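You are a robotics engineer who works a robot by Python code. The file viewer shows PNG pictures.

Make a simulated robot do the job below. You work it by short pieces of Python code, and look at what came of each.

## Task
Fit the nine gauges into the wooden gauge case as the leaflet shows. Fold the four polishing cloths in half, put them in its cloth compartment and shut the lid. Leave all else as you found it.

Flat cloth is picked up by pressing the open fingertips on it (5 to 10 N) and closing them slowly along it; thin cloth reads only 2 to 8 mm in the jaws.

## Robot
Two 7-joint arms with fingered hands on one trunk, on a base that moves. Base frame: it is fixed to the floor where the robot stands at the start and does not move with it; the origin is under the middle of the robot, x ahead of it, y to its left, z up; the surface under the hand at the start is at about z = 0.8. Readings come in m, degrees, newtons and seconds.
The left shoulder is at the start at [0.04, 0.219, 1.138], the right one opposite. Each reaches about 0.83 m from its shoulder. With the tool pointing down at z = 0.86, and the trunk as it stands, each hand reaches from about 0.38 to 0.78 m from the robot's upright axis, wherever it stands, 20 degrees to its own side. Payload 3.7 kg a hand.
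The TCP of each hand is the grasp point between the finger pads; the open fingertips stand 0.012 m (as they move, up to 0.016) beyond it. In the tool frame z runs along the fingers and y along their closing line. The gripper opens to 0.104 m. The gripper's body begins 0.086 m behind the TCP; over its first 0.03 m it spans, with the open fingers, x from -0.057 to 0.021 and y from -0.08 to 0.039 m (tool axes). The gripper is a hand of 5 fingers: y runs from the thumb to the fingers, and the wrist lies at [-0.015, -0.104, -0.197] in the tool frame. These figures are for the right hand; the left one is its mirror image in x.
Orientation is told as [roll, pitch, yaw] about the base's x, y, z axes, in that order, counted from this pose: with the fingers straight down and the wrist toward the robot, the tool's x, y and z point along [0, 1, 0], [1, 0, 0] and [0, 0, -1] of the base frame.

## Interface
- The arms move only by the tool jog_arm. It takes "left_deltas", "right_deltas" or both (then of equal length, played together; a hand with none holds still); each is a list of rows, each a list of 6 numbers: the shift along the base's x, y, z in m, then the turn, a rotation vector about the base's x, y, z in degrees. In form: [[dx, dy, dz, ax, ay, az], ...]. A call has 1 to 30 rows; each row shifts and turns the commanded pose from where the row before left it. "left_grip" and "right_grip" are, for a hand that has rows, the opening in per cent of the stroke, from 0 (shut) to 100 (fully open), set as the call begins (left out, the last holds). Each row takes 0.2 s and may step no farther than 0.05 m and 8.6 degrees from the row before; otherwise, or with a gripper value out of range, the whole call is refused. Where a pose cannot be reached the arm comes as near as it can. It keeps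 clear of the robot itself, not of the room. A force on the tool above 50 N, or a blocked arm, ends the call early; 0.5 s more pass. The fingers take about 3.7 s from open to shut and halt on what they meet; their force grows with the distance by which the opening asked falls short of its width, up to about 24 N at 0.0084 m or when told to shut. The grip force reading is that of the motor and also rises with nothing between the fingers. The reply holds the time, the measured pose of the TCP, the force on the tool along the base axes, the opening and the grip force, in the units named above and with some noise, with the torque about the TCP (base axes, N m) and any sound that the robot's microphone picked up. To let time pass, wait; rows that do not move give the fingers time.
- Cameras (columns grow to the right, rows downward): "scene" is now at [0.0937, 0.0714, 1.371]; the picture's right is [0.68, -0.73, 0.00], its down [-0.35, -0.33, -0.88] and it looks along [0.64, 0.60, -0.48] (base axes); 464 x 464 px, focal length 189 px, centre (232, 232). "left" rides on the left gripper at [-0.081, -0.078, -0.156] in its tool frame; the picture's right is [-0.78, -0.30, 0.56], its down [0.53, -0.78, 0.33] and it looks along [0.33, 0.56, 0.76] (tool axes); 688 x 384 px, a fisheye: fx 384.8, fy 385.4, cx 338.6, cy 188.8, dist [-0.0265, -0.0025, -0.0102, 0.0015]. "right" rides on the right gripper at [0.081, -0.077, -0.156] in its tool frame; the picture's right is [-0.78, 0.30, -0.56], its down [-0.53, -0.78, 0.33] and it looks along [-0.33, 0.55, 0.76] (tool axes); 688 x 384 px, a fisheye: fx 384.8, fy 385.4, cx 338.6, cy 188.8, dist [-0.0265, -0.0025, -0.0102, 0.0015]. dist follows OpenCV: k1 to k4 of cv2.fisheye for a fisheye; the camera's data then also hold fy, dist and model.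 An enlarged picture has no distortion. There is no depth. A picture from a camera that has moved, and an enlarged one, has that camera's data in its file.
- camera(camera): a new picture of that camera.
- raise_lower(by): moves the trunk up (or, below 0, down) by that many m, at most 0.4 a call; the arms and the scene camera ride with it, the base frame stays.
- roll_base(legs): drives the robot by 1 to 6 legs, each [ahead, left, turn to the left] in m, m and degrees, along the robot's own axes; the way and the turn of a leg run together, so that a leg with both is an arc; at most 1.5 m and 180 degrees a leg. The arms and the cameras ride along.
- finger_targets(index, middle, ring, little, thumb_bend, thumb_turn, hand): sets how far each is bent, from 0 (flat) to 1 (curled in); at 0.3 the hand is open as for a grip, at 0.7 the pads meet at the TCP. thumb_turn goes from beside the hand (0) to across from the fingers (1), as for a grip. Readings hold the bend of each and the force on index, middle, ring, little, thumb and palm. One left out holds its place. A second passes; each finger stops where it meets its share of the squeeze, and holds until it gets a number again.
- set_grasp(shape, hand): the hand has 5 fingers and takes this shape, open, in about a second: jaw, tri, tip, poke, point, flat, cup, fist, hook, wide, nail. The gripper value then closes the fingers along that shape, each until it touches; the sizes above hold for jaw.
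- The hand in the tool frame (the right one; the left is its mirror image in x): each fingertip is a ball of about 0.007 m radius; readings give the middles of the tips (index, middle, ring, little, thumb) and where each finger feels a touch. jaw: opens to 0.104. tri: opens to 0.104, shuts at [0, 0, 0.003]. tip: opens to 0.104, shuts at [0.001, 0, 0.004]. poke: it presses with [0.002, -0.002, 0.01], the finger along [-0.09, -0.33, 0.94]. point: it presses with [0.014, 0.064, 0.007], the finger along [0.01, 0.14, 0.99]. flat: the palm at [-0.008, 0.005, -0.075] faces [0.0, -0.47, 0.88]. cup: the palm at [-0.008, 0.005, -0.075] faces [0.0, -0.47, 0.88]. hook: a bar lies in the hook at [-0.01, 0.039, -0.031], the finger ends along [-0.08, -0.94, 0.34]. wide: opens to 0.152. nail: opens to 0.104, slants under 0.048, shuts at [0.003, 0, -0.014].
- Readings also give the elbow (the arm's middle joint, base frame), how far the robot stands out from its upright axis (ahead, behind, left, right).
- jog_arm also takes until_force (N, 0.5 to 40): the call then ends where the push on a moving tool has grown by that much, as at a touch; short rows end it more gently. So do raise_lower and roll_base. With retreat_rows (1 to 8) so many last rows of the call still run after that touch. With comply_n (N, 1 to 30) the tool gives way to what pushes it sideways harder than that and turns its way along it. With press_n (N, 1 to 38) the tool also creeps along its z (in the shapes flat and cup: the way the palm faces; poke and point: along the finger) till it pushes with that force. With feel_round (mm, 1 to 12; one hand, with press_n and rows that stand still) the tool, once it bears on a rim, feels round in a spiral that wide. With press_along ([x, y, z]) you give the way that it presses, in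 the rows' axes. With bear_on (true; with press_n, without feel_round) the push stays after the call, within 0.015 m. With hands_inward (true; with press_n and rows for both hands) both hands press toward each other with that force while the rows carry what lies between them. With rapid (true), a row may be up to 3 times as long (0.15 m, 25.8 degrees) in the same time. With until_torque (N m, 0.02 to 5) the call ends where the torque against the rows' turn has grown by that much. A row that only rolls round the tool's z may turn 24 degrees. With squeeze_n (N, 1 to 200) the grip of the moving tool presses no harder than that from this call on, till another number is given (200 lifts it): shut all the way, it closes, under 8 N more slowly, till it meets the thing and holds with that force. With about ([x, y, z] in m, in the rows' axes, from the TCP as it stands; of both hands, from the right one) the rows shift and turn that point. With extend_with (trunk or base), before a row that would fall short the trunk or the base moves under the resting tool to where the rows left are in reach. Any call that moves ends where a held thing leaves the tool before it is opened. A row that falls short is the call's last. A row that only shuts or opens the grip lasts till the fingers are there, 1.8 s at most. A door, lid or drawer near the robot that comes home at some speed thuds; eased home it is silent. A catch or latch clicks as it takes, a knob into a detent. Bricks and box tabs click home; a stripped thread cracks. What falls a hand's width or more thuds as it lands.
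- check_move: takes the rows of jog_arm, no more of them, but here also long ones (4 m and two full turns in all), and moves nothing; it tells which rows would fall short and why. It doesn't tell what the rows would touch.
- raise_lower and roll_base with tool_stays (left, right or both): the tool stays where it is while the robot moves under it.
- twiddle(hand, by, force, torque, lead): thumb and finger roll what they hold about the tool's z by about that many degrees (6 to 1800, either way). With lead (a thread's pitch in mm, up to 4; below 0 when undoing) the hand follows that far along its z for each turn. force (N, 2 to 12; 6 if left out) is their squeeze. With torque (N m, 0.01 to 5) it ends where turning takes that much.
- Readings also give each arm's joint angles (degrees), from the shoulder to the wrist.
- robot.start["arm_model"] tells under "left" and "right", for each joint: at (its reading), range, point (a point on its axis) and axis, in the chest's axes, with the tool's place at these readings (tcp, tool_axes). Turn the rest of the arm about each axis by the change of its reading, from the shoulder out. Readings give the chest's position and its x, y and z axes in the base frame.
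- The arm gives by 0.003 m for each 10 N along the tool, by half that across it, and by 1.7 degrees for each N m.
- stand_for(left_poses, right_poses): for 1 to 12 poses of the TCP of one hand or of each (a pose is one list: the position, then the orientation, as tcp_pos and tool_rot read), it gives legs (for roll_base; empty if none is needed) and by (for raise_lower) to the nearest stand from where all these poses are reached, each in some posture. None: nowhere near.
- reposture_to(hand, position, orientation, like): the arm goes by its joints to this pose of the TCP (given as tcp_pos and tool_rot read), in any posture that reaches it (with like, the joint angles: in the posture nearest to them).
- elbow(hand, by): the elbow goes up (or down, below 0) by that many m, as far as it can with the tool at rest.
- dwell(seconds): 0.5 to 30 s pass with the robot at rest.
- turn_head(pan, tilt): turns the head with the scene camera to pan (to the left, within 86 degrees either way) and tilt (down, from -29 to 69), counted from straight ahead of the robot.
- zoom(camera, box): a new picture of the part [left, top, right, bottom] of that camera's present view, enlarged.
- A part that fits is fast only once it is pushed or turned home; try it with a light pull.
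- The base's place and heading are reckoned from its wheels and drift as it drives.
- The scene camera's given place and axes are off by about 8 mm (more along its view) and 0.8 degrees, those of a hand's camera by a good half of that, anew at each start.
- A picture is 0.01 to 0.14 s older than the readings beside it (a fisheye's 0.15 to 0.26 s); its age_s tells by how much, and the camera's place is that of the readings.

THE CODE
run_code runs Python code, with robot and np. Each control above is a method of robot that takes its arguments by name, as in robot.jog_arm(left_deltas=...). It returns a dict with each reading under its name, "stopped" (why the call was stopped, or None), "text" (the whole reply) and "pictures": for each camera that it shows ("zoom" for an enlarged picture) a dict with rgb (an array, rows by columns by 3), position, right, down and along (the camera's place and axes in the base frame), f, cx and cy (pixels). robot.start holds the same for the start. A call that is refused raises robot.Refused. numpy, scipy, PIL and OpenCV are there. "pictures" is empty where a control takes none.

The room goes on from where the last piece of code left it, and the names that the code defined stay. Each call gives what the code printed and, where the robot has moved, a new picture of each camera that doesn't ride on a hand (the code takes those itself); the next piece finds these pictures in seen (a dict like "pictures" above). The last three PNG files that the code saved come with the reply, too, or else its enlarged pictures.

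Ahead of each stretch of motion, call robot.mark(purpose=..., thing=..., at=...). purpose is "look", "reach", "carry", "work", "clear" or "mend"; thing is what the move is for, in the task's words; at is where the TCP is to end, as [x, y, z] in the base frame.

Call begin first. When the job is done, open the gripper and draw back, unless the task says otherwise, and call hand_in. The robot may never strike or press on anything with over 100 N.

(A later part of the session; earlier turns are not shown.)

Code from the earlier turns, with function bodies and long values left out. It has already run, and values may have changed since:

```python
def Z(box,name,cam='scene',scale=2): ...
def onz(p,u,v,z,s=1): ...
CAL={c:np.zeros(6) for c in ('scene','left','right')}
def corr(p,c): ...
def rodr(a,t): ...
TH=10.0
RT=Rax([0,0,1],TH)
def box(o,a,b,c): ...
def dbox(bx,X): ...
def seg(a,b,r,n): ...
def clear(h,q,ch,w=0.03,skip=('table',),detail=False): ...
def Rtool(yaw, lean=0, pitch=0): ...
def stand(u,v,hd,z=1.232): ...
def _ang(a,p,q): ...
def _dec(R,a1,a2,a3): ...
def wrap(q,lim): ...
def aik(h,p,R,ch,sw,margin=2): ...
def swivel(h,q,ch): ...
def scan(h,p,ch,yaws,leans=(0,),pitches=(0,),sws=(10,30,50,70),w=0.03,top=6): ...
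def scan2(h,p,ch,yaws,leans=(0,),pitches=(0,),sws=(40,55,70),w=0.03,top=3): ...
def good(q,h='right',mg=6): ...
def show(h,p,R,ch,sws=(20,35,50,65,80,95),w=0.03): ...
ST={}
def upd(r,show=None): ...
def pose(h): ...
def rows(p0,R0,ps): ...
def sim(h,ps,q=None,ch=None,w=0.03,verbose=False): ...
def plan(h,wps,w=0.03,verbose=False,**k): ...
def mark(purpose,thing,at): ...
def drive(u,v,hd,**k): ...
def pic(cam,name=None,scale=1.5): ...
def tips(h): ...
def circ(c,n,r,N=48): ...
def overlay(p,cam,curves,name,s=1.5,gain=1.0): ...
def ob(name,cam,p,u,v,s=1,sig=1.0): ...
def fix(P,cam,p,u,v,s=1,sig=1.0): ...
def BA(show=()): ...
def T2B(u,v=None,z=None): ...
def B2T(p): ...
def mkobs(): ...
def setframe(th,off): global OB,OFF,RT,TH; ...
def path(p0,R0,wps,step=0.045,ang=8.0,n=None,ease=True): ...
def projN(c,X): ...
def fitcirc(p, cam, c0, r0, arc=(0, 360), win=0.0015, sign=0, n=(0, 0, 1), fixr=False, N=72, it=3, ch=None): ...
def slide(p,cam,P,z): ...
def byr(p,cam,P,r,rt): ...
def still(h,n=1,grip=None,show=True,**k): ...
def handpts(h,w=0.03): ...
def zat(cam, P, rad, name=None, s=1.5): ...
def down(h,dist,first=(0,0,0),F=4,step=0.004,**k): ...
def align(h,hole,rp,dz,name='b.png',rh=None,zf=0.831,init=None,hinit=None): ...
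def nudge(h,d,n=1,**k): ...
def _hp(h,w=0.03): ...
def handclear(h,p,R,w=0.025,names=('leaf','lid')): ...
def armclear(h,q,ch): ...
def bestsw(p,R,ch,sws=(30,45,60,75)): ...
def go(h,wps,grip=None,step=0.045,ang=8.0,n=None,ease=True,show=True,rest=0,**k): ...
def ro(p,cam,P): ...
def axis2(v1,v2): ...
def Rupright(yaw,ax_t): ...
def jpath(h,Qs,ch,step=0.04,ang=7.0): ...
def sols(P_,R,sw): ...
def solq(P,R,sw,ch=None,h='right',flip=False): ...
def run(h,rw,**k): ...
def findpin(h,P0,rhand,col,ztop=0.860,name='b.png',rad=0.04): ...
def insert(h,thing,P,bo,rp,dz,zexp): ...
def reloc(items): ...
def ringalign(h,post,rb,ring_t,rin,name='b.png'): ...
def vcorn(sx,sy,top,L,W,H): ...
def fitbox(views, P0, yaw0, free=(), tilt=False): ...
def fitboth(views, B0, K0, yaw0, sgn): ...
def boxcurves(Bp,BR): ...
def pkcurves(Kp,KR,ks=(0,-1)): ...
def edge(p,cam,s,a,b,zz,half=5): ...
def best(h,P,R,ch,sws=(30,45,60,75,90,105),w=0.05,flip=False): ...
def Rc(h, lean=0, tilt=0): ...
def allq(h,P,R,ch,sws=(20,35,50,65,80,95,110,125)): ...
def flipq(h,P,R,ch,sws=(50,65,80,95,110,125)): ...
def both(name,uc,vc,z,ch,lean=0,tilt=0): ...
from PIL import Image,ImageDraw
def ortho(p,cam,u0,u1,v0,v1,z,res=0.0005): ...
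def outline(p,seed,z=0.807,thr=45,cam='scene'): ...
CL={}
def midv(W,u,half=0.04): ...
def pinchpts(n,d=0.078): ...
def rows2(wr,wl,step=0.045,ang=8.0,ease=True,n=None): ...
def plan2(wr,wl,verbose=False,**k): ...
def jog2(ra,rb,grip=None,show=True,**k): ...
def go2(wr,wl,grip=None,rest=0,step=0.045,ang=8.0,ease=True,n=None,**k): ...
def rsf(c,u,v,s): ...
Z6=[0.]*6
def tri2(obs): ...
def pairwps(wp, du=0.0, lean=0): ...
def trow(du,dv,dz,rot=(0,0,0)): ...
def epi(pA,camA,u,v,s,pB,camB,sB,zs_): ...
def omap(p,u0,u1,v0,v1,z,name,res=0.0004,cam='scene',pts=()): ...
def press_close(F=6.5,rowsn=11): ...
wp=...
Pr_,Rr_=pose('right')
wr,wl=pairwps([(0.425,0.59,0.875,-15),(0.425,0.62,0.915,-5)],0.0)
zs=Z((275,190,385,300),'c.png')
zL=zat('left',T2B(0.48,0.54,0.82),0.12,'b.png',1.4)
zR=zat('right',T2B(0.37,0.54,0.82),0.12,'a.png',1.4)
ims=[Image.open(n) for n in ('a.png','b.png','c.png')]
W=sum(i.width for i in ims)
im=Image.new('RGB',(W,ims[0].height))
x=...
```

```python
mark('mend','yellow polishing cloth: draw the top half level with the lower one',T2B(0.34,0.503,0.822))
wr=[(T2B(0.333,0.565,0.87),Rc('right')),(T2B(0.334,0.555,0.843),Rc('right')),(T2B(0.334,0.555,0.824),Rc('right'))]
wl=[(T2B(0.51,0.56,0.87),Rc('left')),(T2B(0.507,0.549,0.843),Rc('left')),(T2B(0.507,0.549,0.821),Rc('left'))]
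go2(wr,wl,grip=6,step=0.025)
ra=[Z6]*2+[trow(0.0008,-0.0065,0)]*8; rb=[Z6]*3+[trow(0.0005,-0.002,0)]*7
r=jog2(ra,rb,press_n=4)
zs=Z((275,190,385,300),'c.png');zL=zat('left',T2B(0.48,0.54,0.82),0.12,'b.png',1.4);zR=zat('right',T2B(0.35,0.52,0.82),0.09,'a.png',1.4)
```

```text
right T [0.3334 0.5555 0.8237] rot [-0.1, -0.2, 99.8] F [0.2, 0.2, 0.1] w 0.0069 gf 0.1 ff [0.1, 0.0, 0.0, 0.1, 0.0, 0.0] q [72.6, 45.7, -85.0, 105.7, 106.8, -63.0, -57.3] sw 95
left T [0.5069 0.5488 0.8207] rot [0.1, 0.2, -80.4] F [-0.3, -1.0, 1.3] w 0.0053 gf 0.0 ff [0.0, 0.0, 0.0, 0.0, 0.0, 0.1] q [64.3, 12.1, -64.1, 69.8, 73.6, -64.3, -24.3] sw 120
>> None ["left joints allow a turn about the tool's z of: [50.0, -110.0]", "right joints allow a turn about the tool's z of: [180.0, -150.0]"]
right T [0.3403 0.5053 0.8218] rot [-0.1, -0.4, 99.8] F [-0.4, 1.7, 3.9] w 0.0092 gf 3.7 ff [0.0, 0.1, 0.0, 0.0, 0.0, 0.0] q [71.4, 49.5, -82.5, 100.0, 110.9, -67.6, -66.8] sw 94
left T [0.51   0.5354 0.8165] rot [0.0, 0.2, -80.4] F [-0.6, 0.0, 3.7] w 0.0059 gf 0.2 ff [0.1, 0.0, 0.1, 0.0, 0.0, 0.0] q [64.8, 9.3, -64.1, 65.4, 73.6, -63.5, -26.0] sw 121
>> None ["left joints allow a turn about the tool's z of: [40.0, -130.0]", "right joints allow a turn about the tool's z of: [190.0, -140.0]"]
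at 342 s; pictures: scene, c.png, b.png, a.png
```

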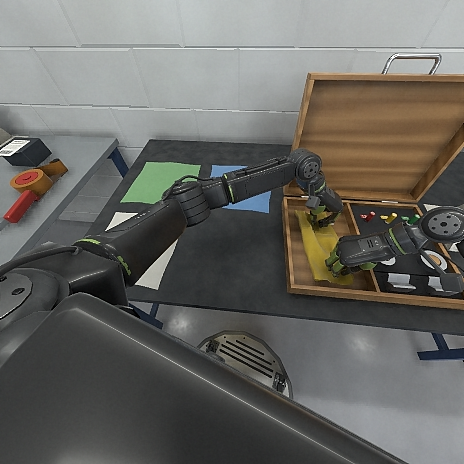

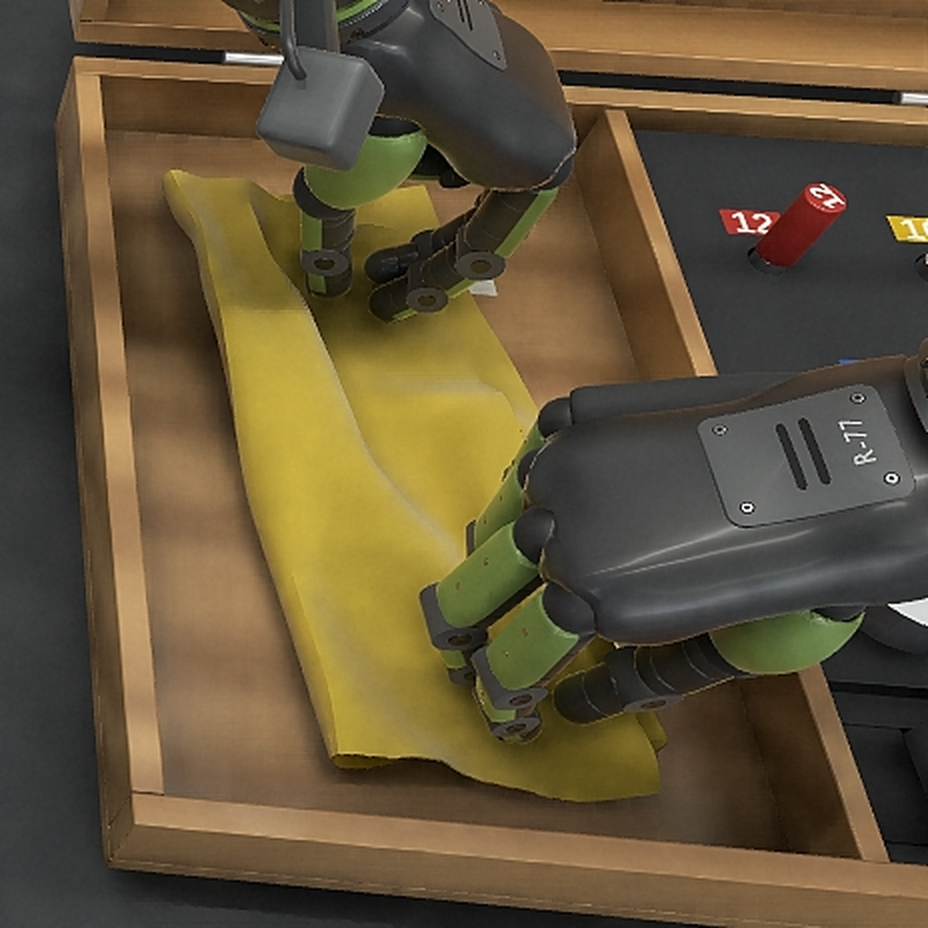

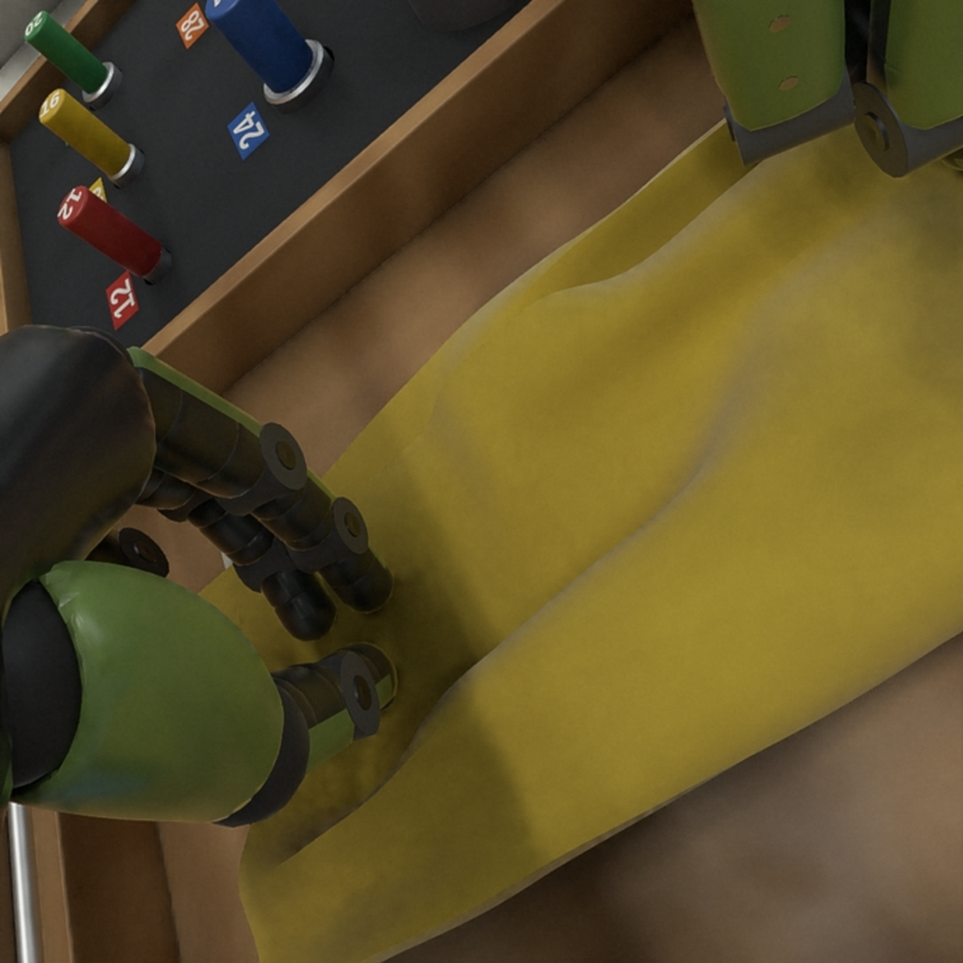

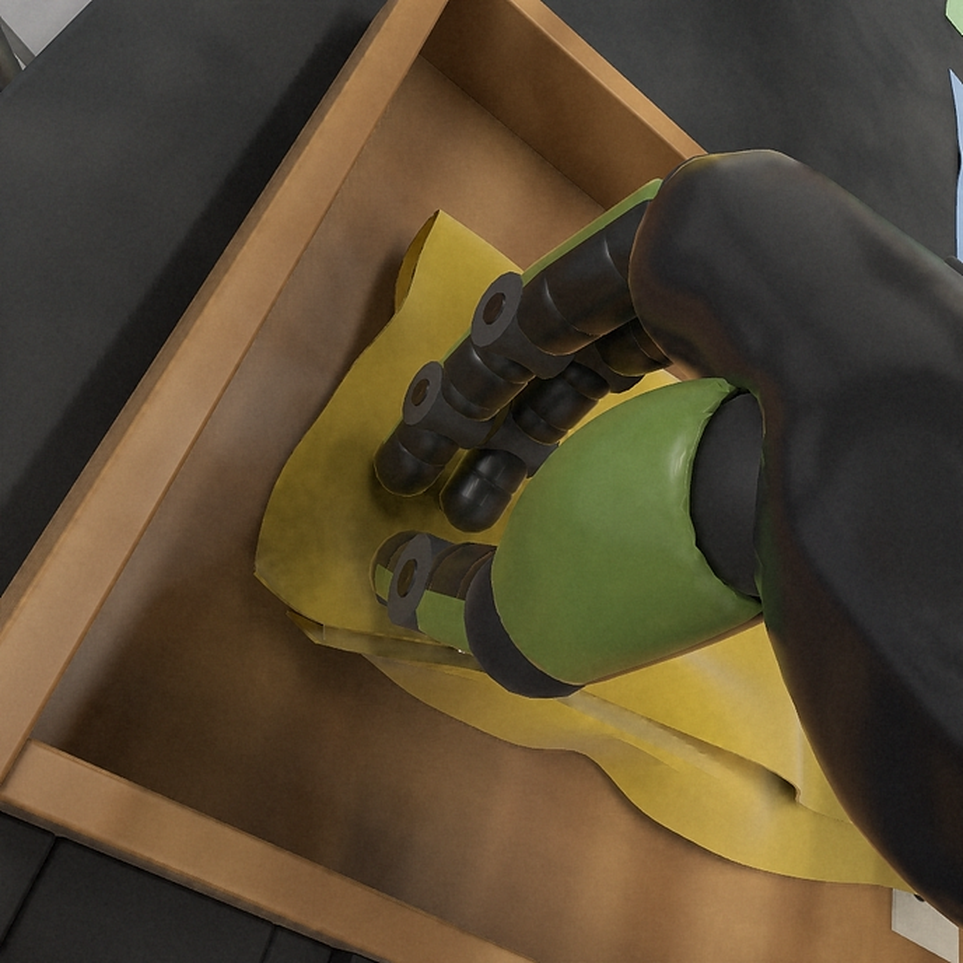

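```python
a=B2T(pose('right')[0]);b=B2T(pose('left')[0])
mark('reach','white polishing cloth',T2B(0.282,1.11,0.82))
wr=[(T2B(a+[0,0.002,0.03]),Rc('right')),(T2B(0.325,0.62,0.90),Rc('right')),(T2B(0.285,0.82,0.90),Rc('right'))]
wl=[(T2B(b+[0,0.002,0.03]),Rc('left')),(T2B(0.505,0.64,0.90),Rc('left')),(T2B(0.492,0.815,0.90),Rc('left'))]
plan2(wr,wl,step=0.04)
ra,rb,_,_=rows2(wr,wl,step=0.04)
jog2(ra[:1],rb[:1],show=False) if False else None
go2(wr,wl,grip=56,step=0.04)
zs=Z((275,190,385,300),'c.png');omap(zs,0.28,0.59,0.43,0.65,0.819,'b.png',0.00036)
```

```text
sim worst (np.float64(0.189), 'table/arm', 0) err 0.0 end q [ 85.   7. -89. 112.  88. -56.  -4.] sw 94 rows 11
sim worst (np.float64(0.037), 'lid/hand', 0) err 0.0 end q [ 56.  57. -48. 106.  94. -74. -31.] sw 111 rows 11
every row is in reach
left fingertips at the last pose, as now bent (base frame): [[0.364, 0.897, 0.895], [0.382, 0.899, 0.895], [0.395, 0.918, 0.954], [0.405, 0.921, 0.961], [0.369, 0.919, 0.896]]
right fingertips at the last pose, as now bent (base frame): [[0.156, 0.884, 0.895], [0.174, 0.887, 0.894], [0.192, 0.873, 0.953], [0.203, 0.874, 0.959], [0.168, 0.865, 0.896]]
right T [0.2847 0.8179 0.8987] rot [0.0, 0.5, 99.7] F [0.1, -0.3, 0.0] w 0.0578 gf 0.1 ff [0.1, 0.0, 0.1, 0.0, 0.1, 0.0] q [84.3, 8.1, -88.7, 113.3, 87.5, -56.2, -4.4] sw 95
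left T [0.4922 0.8147 0.8988] rot [0.3, -0.3, -80.5] F [-0.6, -0.4, 1.3] w 0.0587 gf 0.1 ff [0.1, 0.1, 0.0, 0.1, 0.0, 0.0] q [55.0, 56.1, -47.7, 106.2, 93.3, -73.8, -30.8] sw 112
>> None ["left joints allow a turn about the tool's z of: [150.0, -180.0]", "right joints allow a turn about the tool's z of: [130.0, -110.0]"]
at 345 s; pictures: scene, c.png, b.png
```

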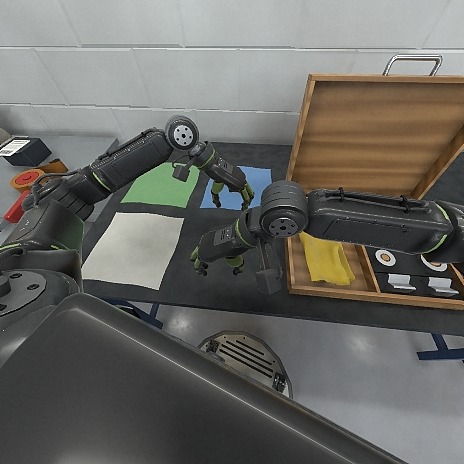

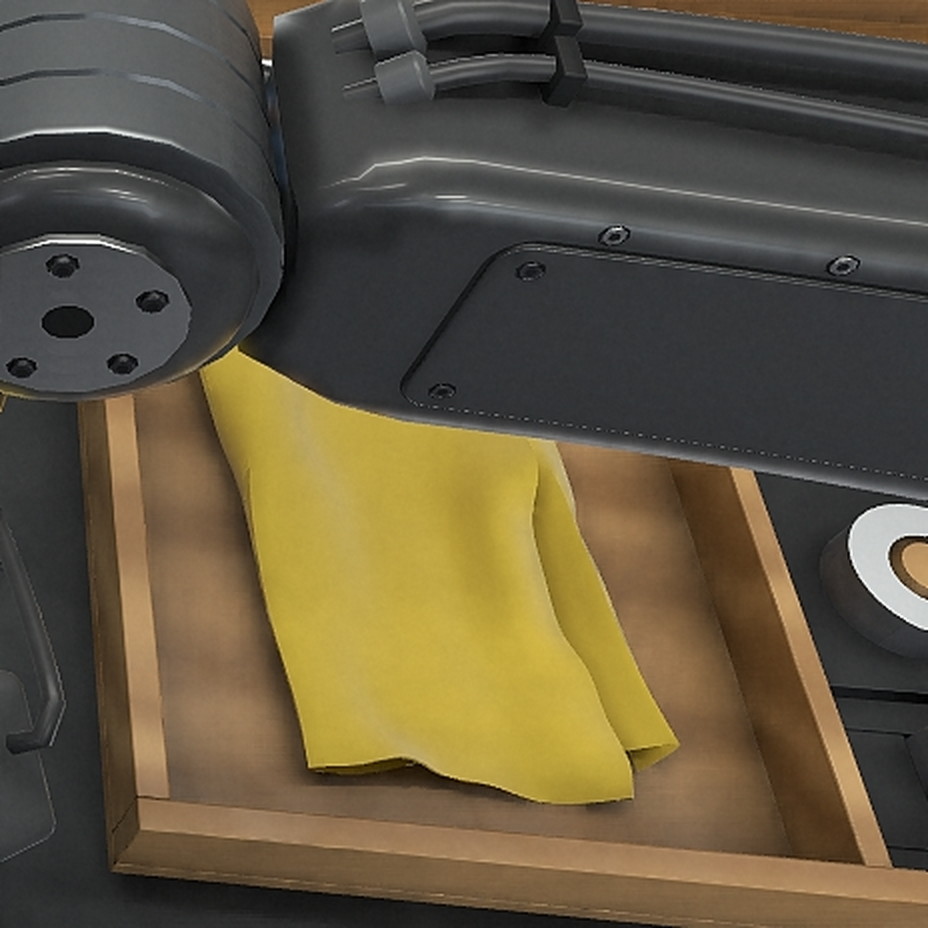

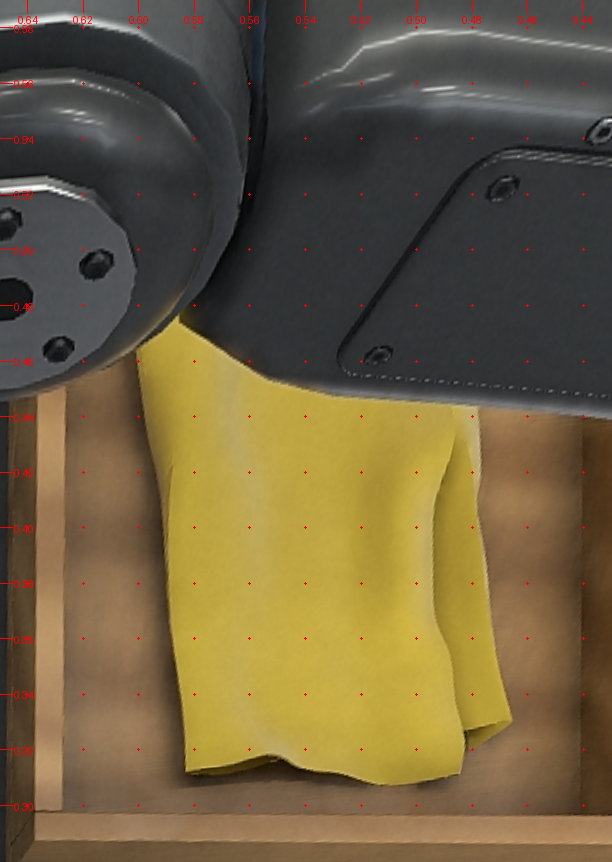

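```python
zL=zat('left',T2B(0.47,0.55,0.82),0.13,'b.png',1.4);omap(zL,0.28,0.59,0.43,0.65,0.819,'a.png',0.00036,'left')
zw=Z((75,200,190,315),'c.png');CL['white']=outline(zw,(0.385,1.1),thr=60)
def ends(W,v,half=0.03):
    m=np.abs(W[:,1]-v)<half;uc=W[:,0].mean();return np.median(W[m&(W[:,0]<uc-0.08),0]),np.median(W[m&(W[:,0]>uc+0.08),0])
def pinchpts(n,inset=0.019):
    W,cen,cs=CL[n];a,b=ends(W,cen[1]);return [np.array([u,midv(W,u,0.02)]) for u in (a+inset,b-inset)]
print(pinchpts('white'))
```

```text
centre [0.3875 1.1036] area 0.0602 corners NR NL FL FR [[0.255, 0.989], [0.265, 1.21], [0.51, 1.226], [0.504, 0.98]]
[array([0.283 , 1.1005]), array([0.4958, 1.1028])]
at 345 s; pictures: b.png, a.png, c.png
```

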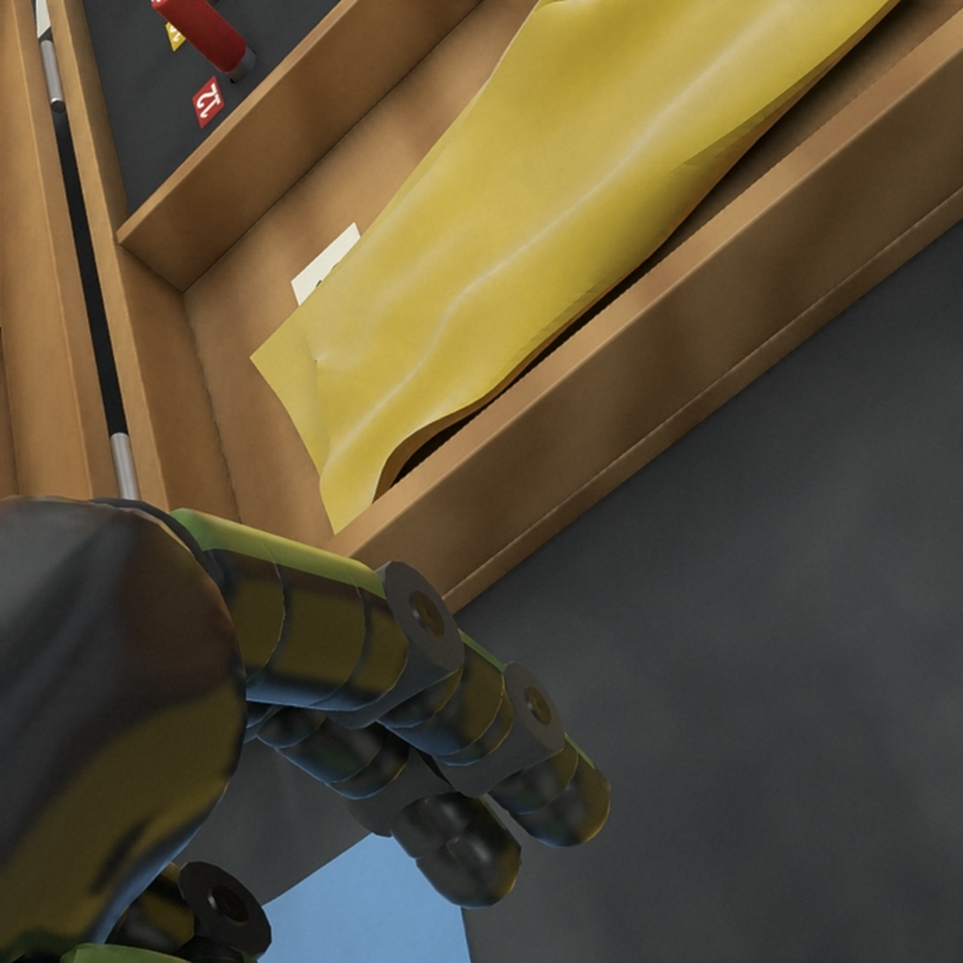

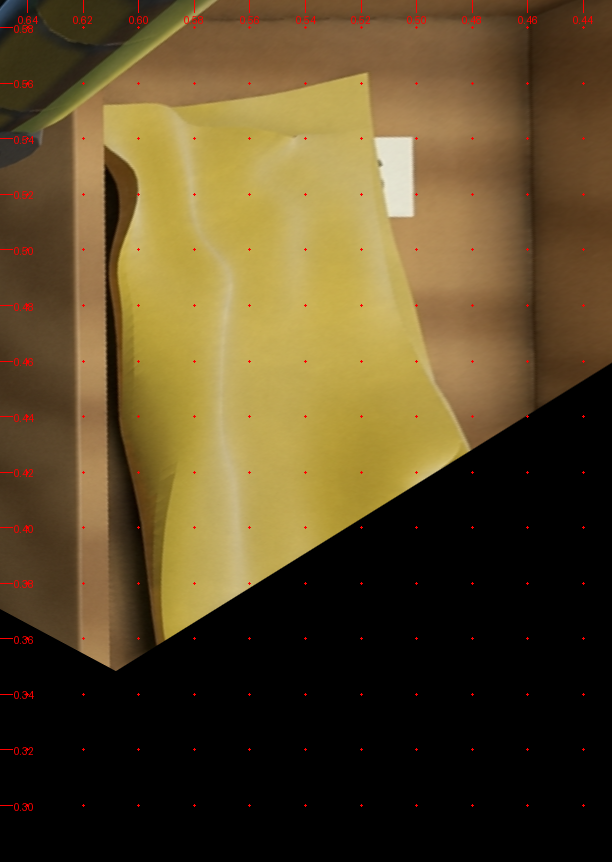

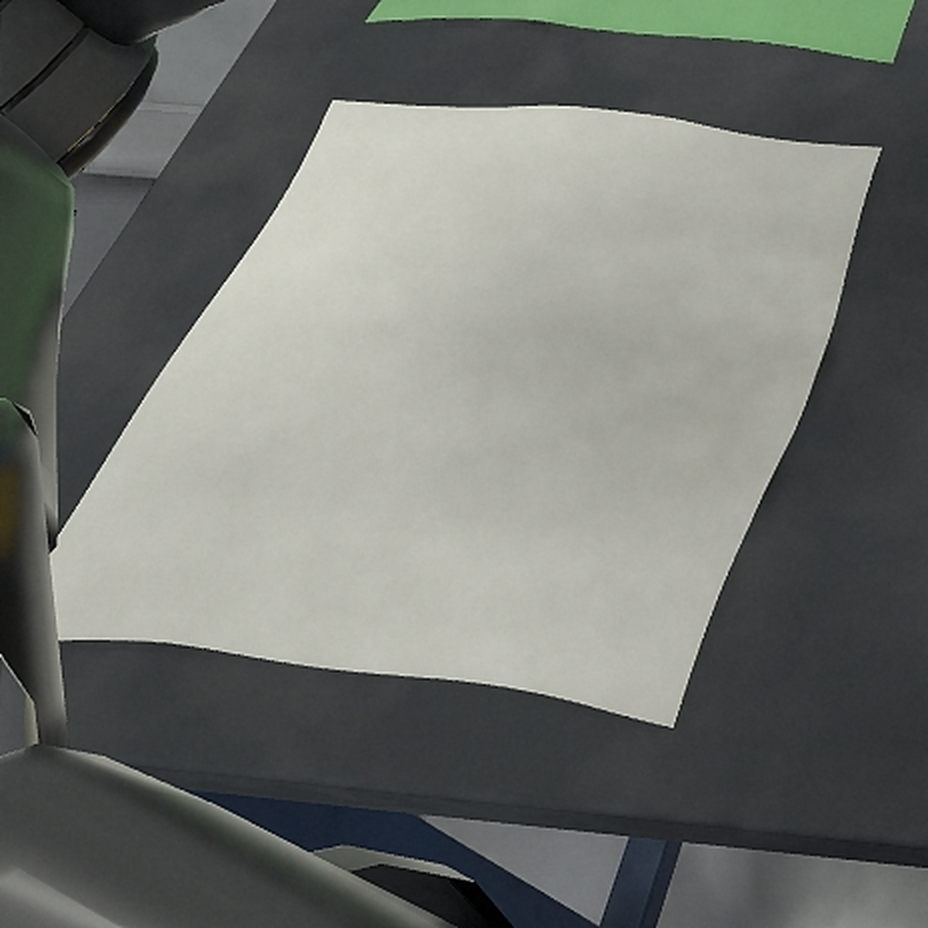

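```python
z1=Z((90,280,200,390),'a.png'); z2=Z((384,300,464,380),'b.png'); pR=pic('right','c.png',1.5)
```

```text
at 345 s; pictures: a.png, b.png, c.png
```

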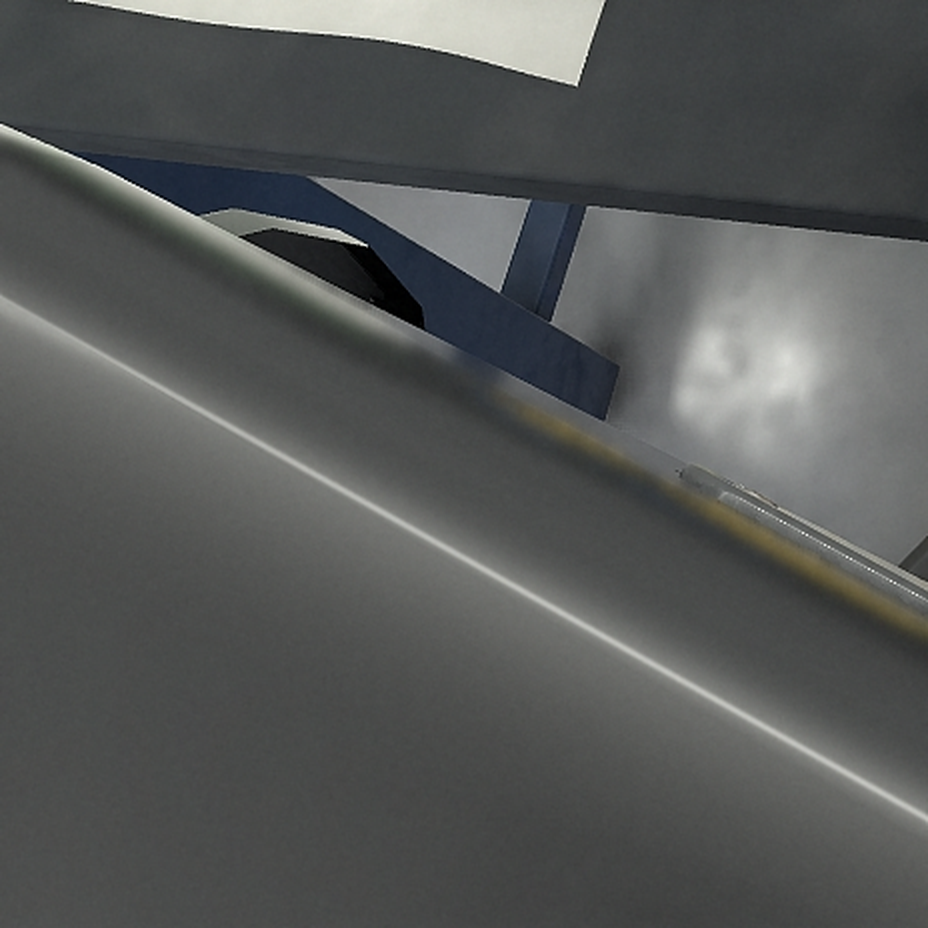

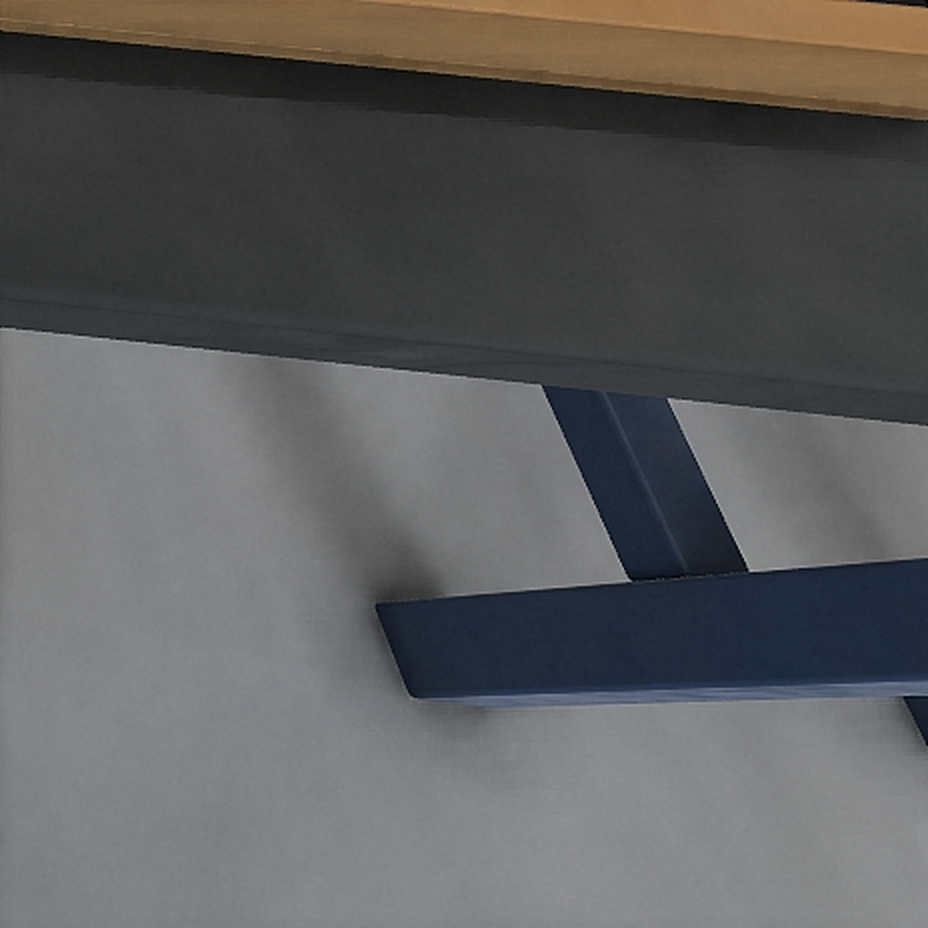

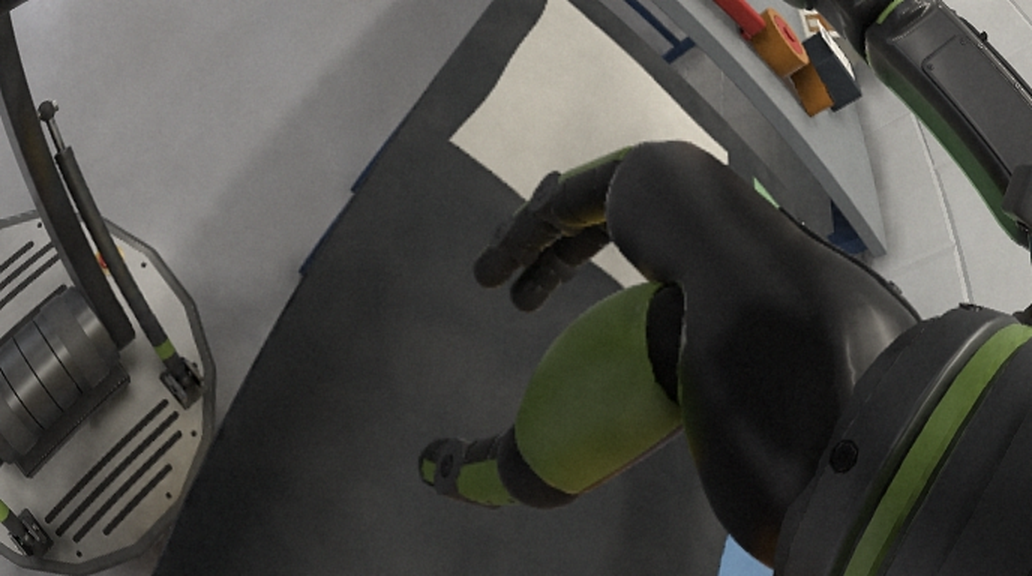

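```python
c=corr(z1,CAL['scene']);print(B2T(onz(c,620,366,0,2)),B2T(onz(c,605,420,0,2)))
c=corr(z2,CAL['scene']);print(B2T(onz(c,376,604,0,2)),B2T(onz(c,412,697,0,2)),B2T(onz(c,480,707,0,2)))
print(ST['stands out'])
```

```text
[0.2855 1.2394 0.    ] [0.249  1.2393 0.    ]
[ 0.2742 -0.2713  0.    ] [ 0.2356 -0.2709 -0.    ] [ 0.2345 -0.3017  0.    ]
[0.52, 0.37, 0.55, 0.3]
at 345 s; pictures: none, as the robot has not moved
```

```python
x,y,h0=ST['robot x, y, heading'];drive(-0.003,1.01,h0-TH)
zs=Z((130,180,290,340),'c.png');pR=pic('right','a.png',1.5);pL=pic('left','b.png',1.5)
```

```text
base [-0.0026  1.0129] -18.34002681180288 t 347.4
at 347 s; pictures: scene, c.png, a.png, b.png
```

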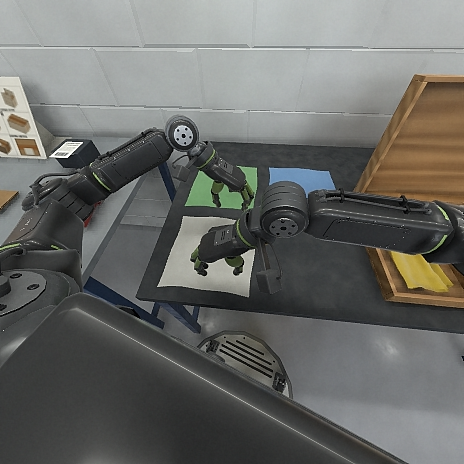

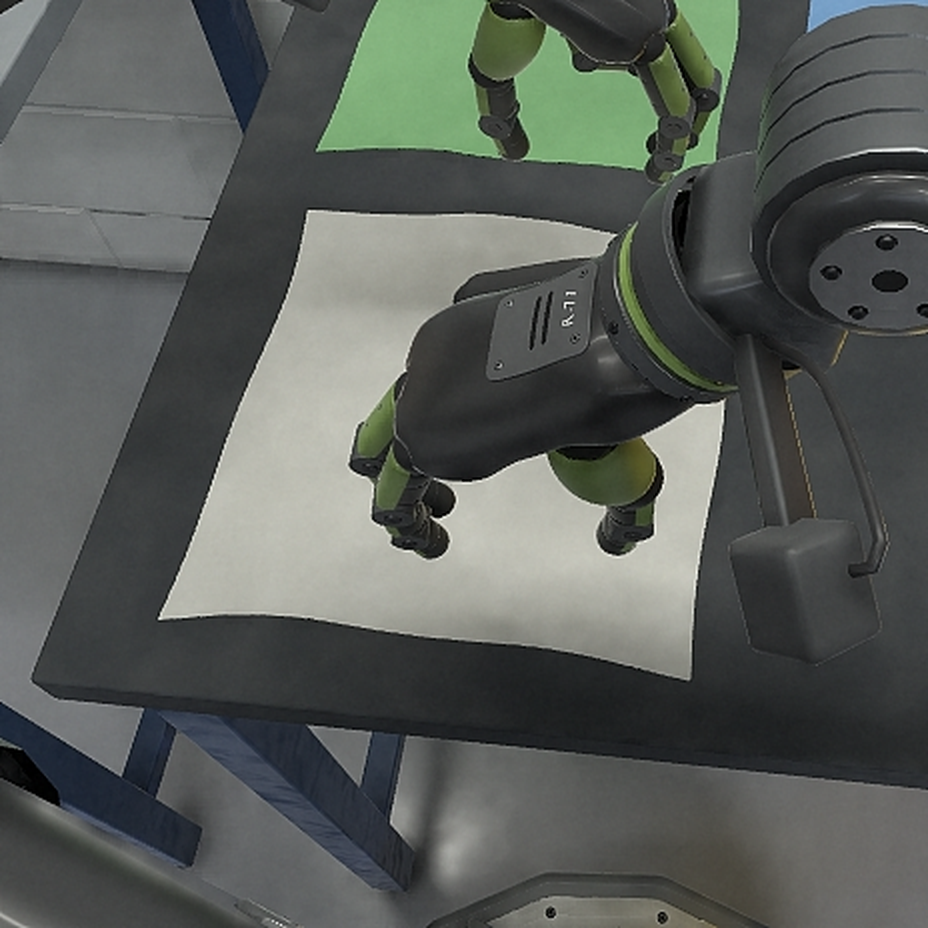

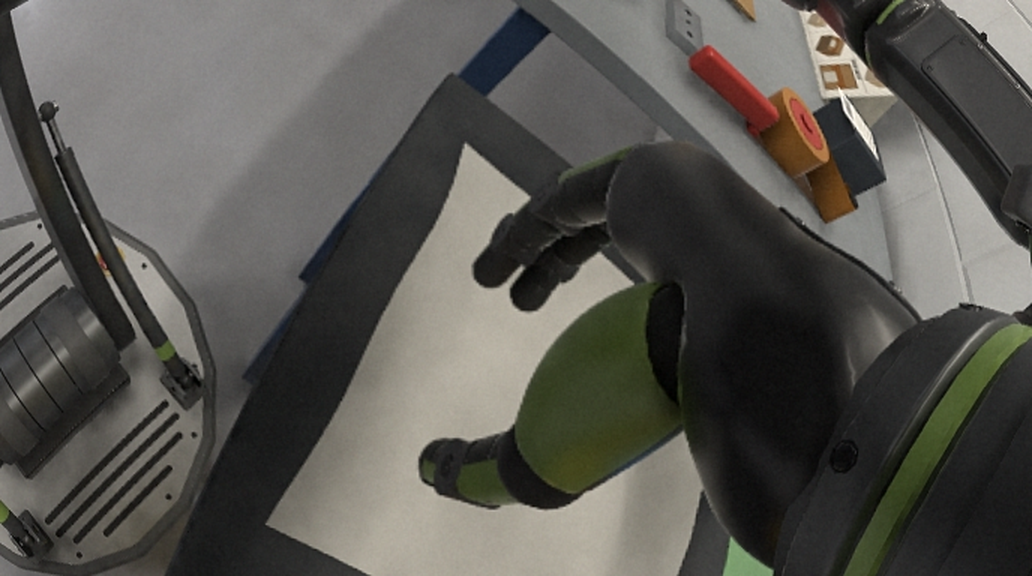

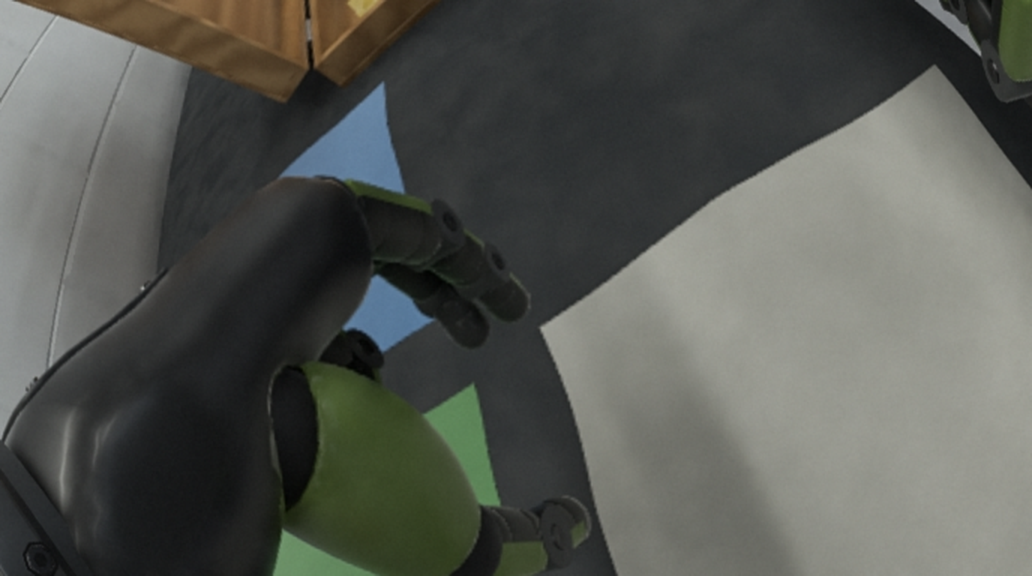

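```python
TPL=CL['blue'];Wt=TPL[0]-TPL[1];Ct=TPL[2]-TPL[1]
def fitcloth(obs):
    # obs: {corner index (NR,NL,FL,FR): (u,v)}
    A=Ct[list(obs)];B=np.array([obs[k][:2] for k in obs]);a=A-A.mean(0);b=B-B.mean(0);t=np.arctan2((a[:,0]*b[:,1]-a[:,1]*b[:,0]).sum(),(a*b).sum());R=np.array([[np.cos(t),-np.sin(t)],[np.sin(t),np.cos(t)]]);c=B.mean(0)-R@A.mean(0)
    print('centre',c.round(4),'turn',np.degrees(t).round(2),'res',np.abs(A@R.T+c-B).max().round(4));return Wt@R.T+c,c,Ct@R.T+c
c=corr(zs,CAL['scene'])
CL['white']=fitcloth({0:B2T(onz(c,691,680,.807,2)),1:B2T(onz(c,160,619,.807,2)),2:B2T(onz(c,307,211,.807,2))})
pr,pl=pinchpts('white');print(pr,pl)
def offs(h,p,obs,s=2):
    c=corr(p,CAL['scene']);T=tips(h);return np.mean([B2T(onz(c,u,v,T[i][2],s))-B2T(T[i]) for i,(u,v) in obs.items()],0)[:2]
oR=offs('right',zs,{0:(432,540),1:(437,499),4:(616,537)});oL=offs('left',zs,{0:(660,168),4:(513,146)});print(oR,oL)
pr=pr-oR;pl=pl-oL
mark('reach','white polishing cloth',T2B(pr[0],pr[1],0.815))
wr=[(T2B(pr[0],pr[1]-0.003,0.85),Rc('right')),(T2B(pr[0],pr[1],0.818),Rc('right'))]
wl=[(T2B(pl[0],pl[1]-0.003,0.85),Rc('left')),(T2B(pl[0],pl[1],0.815),Rc('left'))]
plan2(wr,wl,step=0.025)
```

```text
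centre [0.3862 1.1068] turn 0.08 res 0.0003
[0.2825 1.1052] [0.4946 1.1074]
[0.0013 0.0025] [0.0012 0.0005]
sim worst (np.float64(0.165), 'table/arm', 5) err 0.0001 end q [ 76.   1. -97. 105.  77. -50.  -4.] sw 96 rows 6
sim worst (np.float64(0.16), 'table/arm', 5) err 0.0001 end q [ 43.  62. -48. 102.  95. -64. -45.] sw 104 rows 6
every row is in reach
left fingertips at the last pose, as now bent (base frame): [[0.321, 1.157, 0.811], [0.338, 1.161, 0.811], [0.347, 1.206, 0.87], [0.357, 1.209, 0.877], [0.317, 1.232, 0.812]]
right fingertips at the last pose, as now bent (base frame): [[0.1, 1.189, 0.814], [0.117, 1.192, 0.814], [0.14, 1.152, 0.873], [0.152, 1.153, 0.879], [0.121, 1.118, 0.815]]
at 347 s; pictures: scene
```

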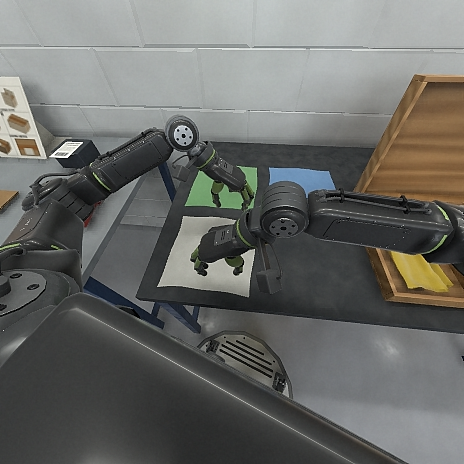

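```python
def pinchpts(n,inset=0.019):
    W,cen,cs=CL[n];a,b=ends(W,cen[1]);vn=cs[:2,1].mean();vf=cs[2:,1].mean()
    return [np.array([a+inset,vn+(vf-vn)*0.12]),np.array([b-inset,vf+(vn-vf)*0.03])]
pr,pl=pinchpts('white');print(pr,pl);pr=pr-oR;pl=pl-oL
mark('reach','white polishing cloth',T2B(pr[0],pr[1],0.815))
wr=[(T2B(pr[0],pr[1]-0.003,0.85),Rc('right')),(T2B(pr[0],pr[1],0.818),Rc('right'))]
wl=[(T2B(pl[0],pl[1]-0.003,0.85),Rc('left')),(T2B(pl[0],pl[1],0.815),Rc('left'))]
go2(wr,wl,step=0.025)
zs0=Z((130,190,260,320),'a.png')
mark('work','white polishing cloth: pinch both ends of its middle line',T2B(pr[0],pr[1],0.813))
r=press_close(rowsn=12)
zL=zat('left',pose('left')[0],0.08,'b.png',1.2);zR=zat('right',pose('right')[0],0.08,'a.png',1.2);zs=Z((130,190,260,320),'c.png')
```

```text
[0.2825 1.1127] [0.4946 1.1058]
right T [0.281  1.1103 0.8177] rot [0.1, 0.3, 99.7] F [0.0, -0.1, 0.3] w 0.0578 gf 0.1 ff [0.0, 0.0, 0.1, 0.1, 0.0, 0.0] q [75.7, -0.3, -97.0, 104.7, 76.2, -50.4, -3.0] sw 97
left T [0.4934 1.1054 0.8154] rot [0.0, 0.0, -80.5] F [-0.3, -0.9, 1.5] w 0.0587 gf 0.1 ff [0.0, 0.0, 0.0, 0.0, 0.1, 0.0] q [42.8, 61.3, -47.8, 102.4, 94.1, -65.1, -44.0] sw 105
>> None ["left joints allow a turn about the tool's z of: [150.0, -180.0]", "right joints allow a turn about the tool's z of: [90.0, -80.0]"]
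>> None ["left joints allow a turn about the tool's z of: [150.0, -120.0]", "right joints allow a turn about the tool's z of: [90.0, -80.0]"]
>> None ["left joints allow a turn about the tool's z of: [150.0, -120.0]", "right joints allow a turn about the tool's z of: [90.0, -80.0]"]
right T [0.2813 1.1112 0.8132] rot [-0.1, -0.2, 99.6] F [0.4, -0.8, 8.0] w 0.0587 gf 0.2 ff [0.1, 0.0, 0.0, 0.0, 0.0, 0.0] q [75.0, -0.3, -97.3, 104.3, 75.5, -49.7, -3.4] sw 97
left T [0.4934 1.1049 0.8113] rot [0.1, -0.2, -80.4] F [-0.6, -0.7, 6.1] w 0.0578 gf 0.1 ff [0.1, 0.0, 0.0, 0.0, 0.1, 0.1] q [42.2, 61.1, -47.8, 101.9, 94.0, -64.4, -44.6] sw 105
>> None ["left joints allow a turn about the tool's z of: [150.0, -120.0]", "right joints allow a turn about the tool's z of: [90.0, -80.0]"]
[-0.0825 -0.067  -0.07  ] [ 0.1194 -0.1321  0.09  ] None None
right T [0.2808 1.1116 0.8116] rot [-0.1, -0.3, 99.6] F [1.5, 2.1, 4.9] w 0.0135 gf 19.6 ff [0.1, 0.0, 0.0, 0.0, 0.1, 0.1] q [74.7, -0.1, -97.4, 104.4, 75.3, -49.5, -3.5] sw 97
left T [0.4937 1.1056 0.8098] rot [0.1, -0.1, -80.4] F [-0.2, -0.7, 5.8] w 0.0205 gf 24.3 ff [0.0, 0.1, 0.0, 0.0, 0.1, 0.0] q [42.2, 61.0, -47.8, 101.8, 93.9, -64.5, -44.6] sw 105
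>> None ["left joints allow a turn about the tool's z of: [150.0, -120.0]", "right joints allow a turn about the tool's z of: [90.0, -80.0]"]
[[0.0077, 0.0117, 0.0019], [-0.009, 0.0054, 0.0006], [0.0019, -0.0033, -0.0006]] [[-0.0083, 0.0155, 0.0014], [0.0088, 0.0158, -0.0002], [-0.0024, 0.0046, -0.0057]]
at 355 s; pictures: scene, b.png, a.png, c.png
```

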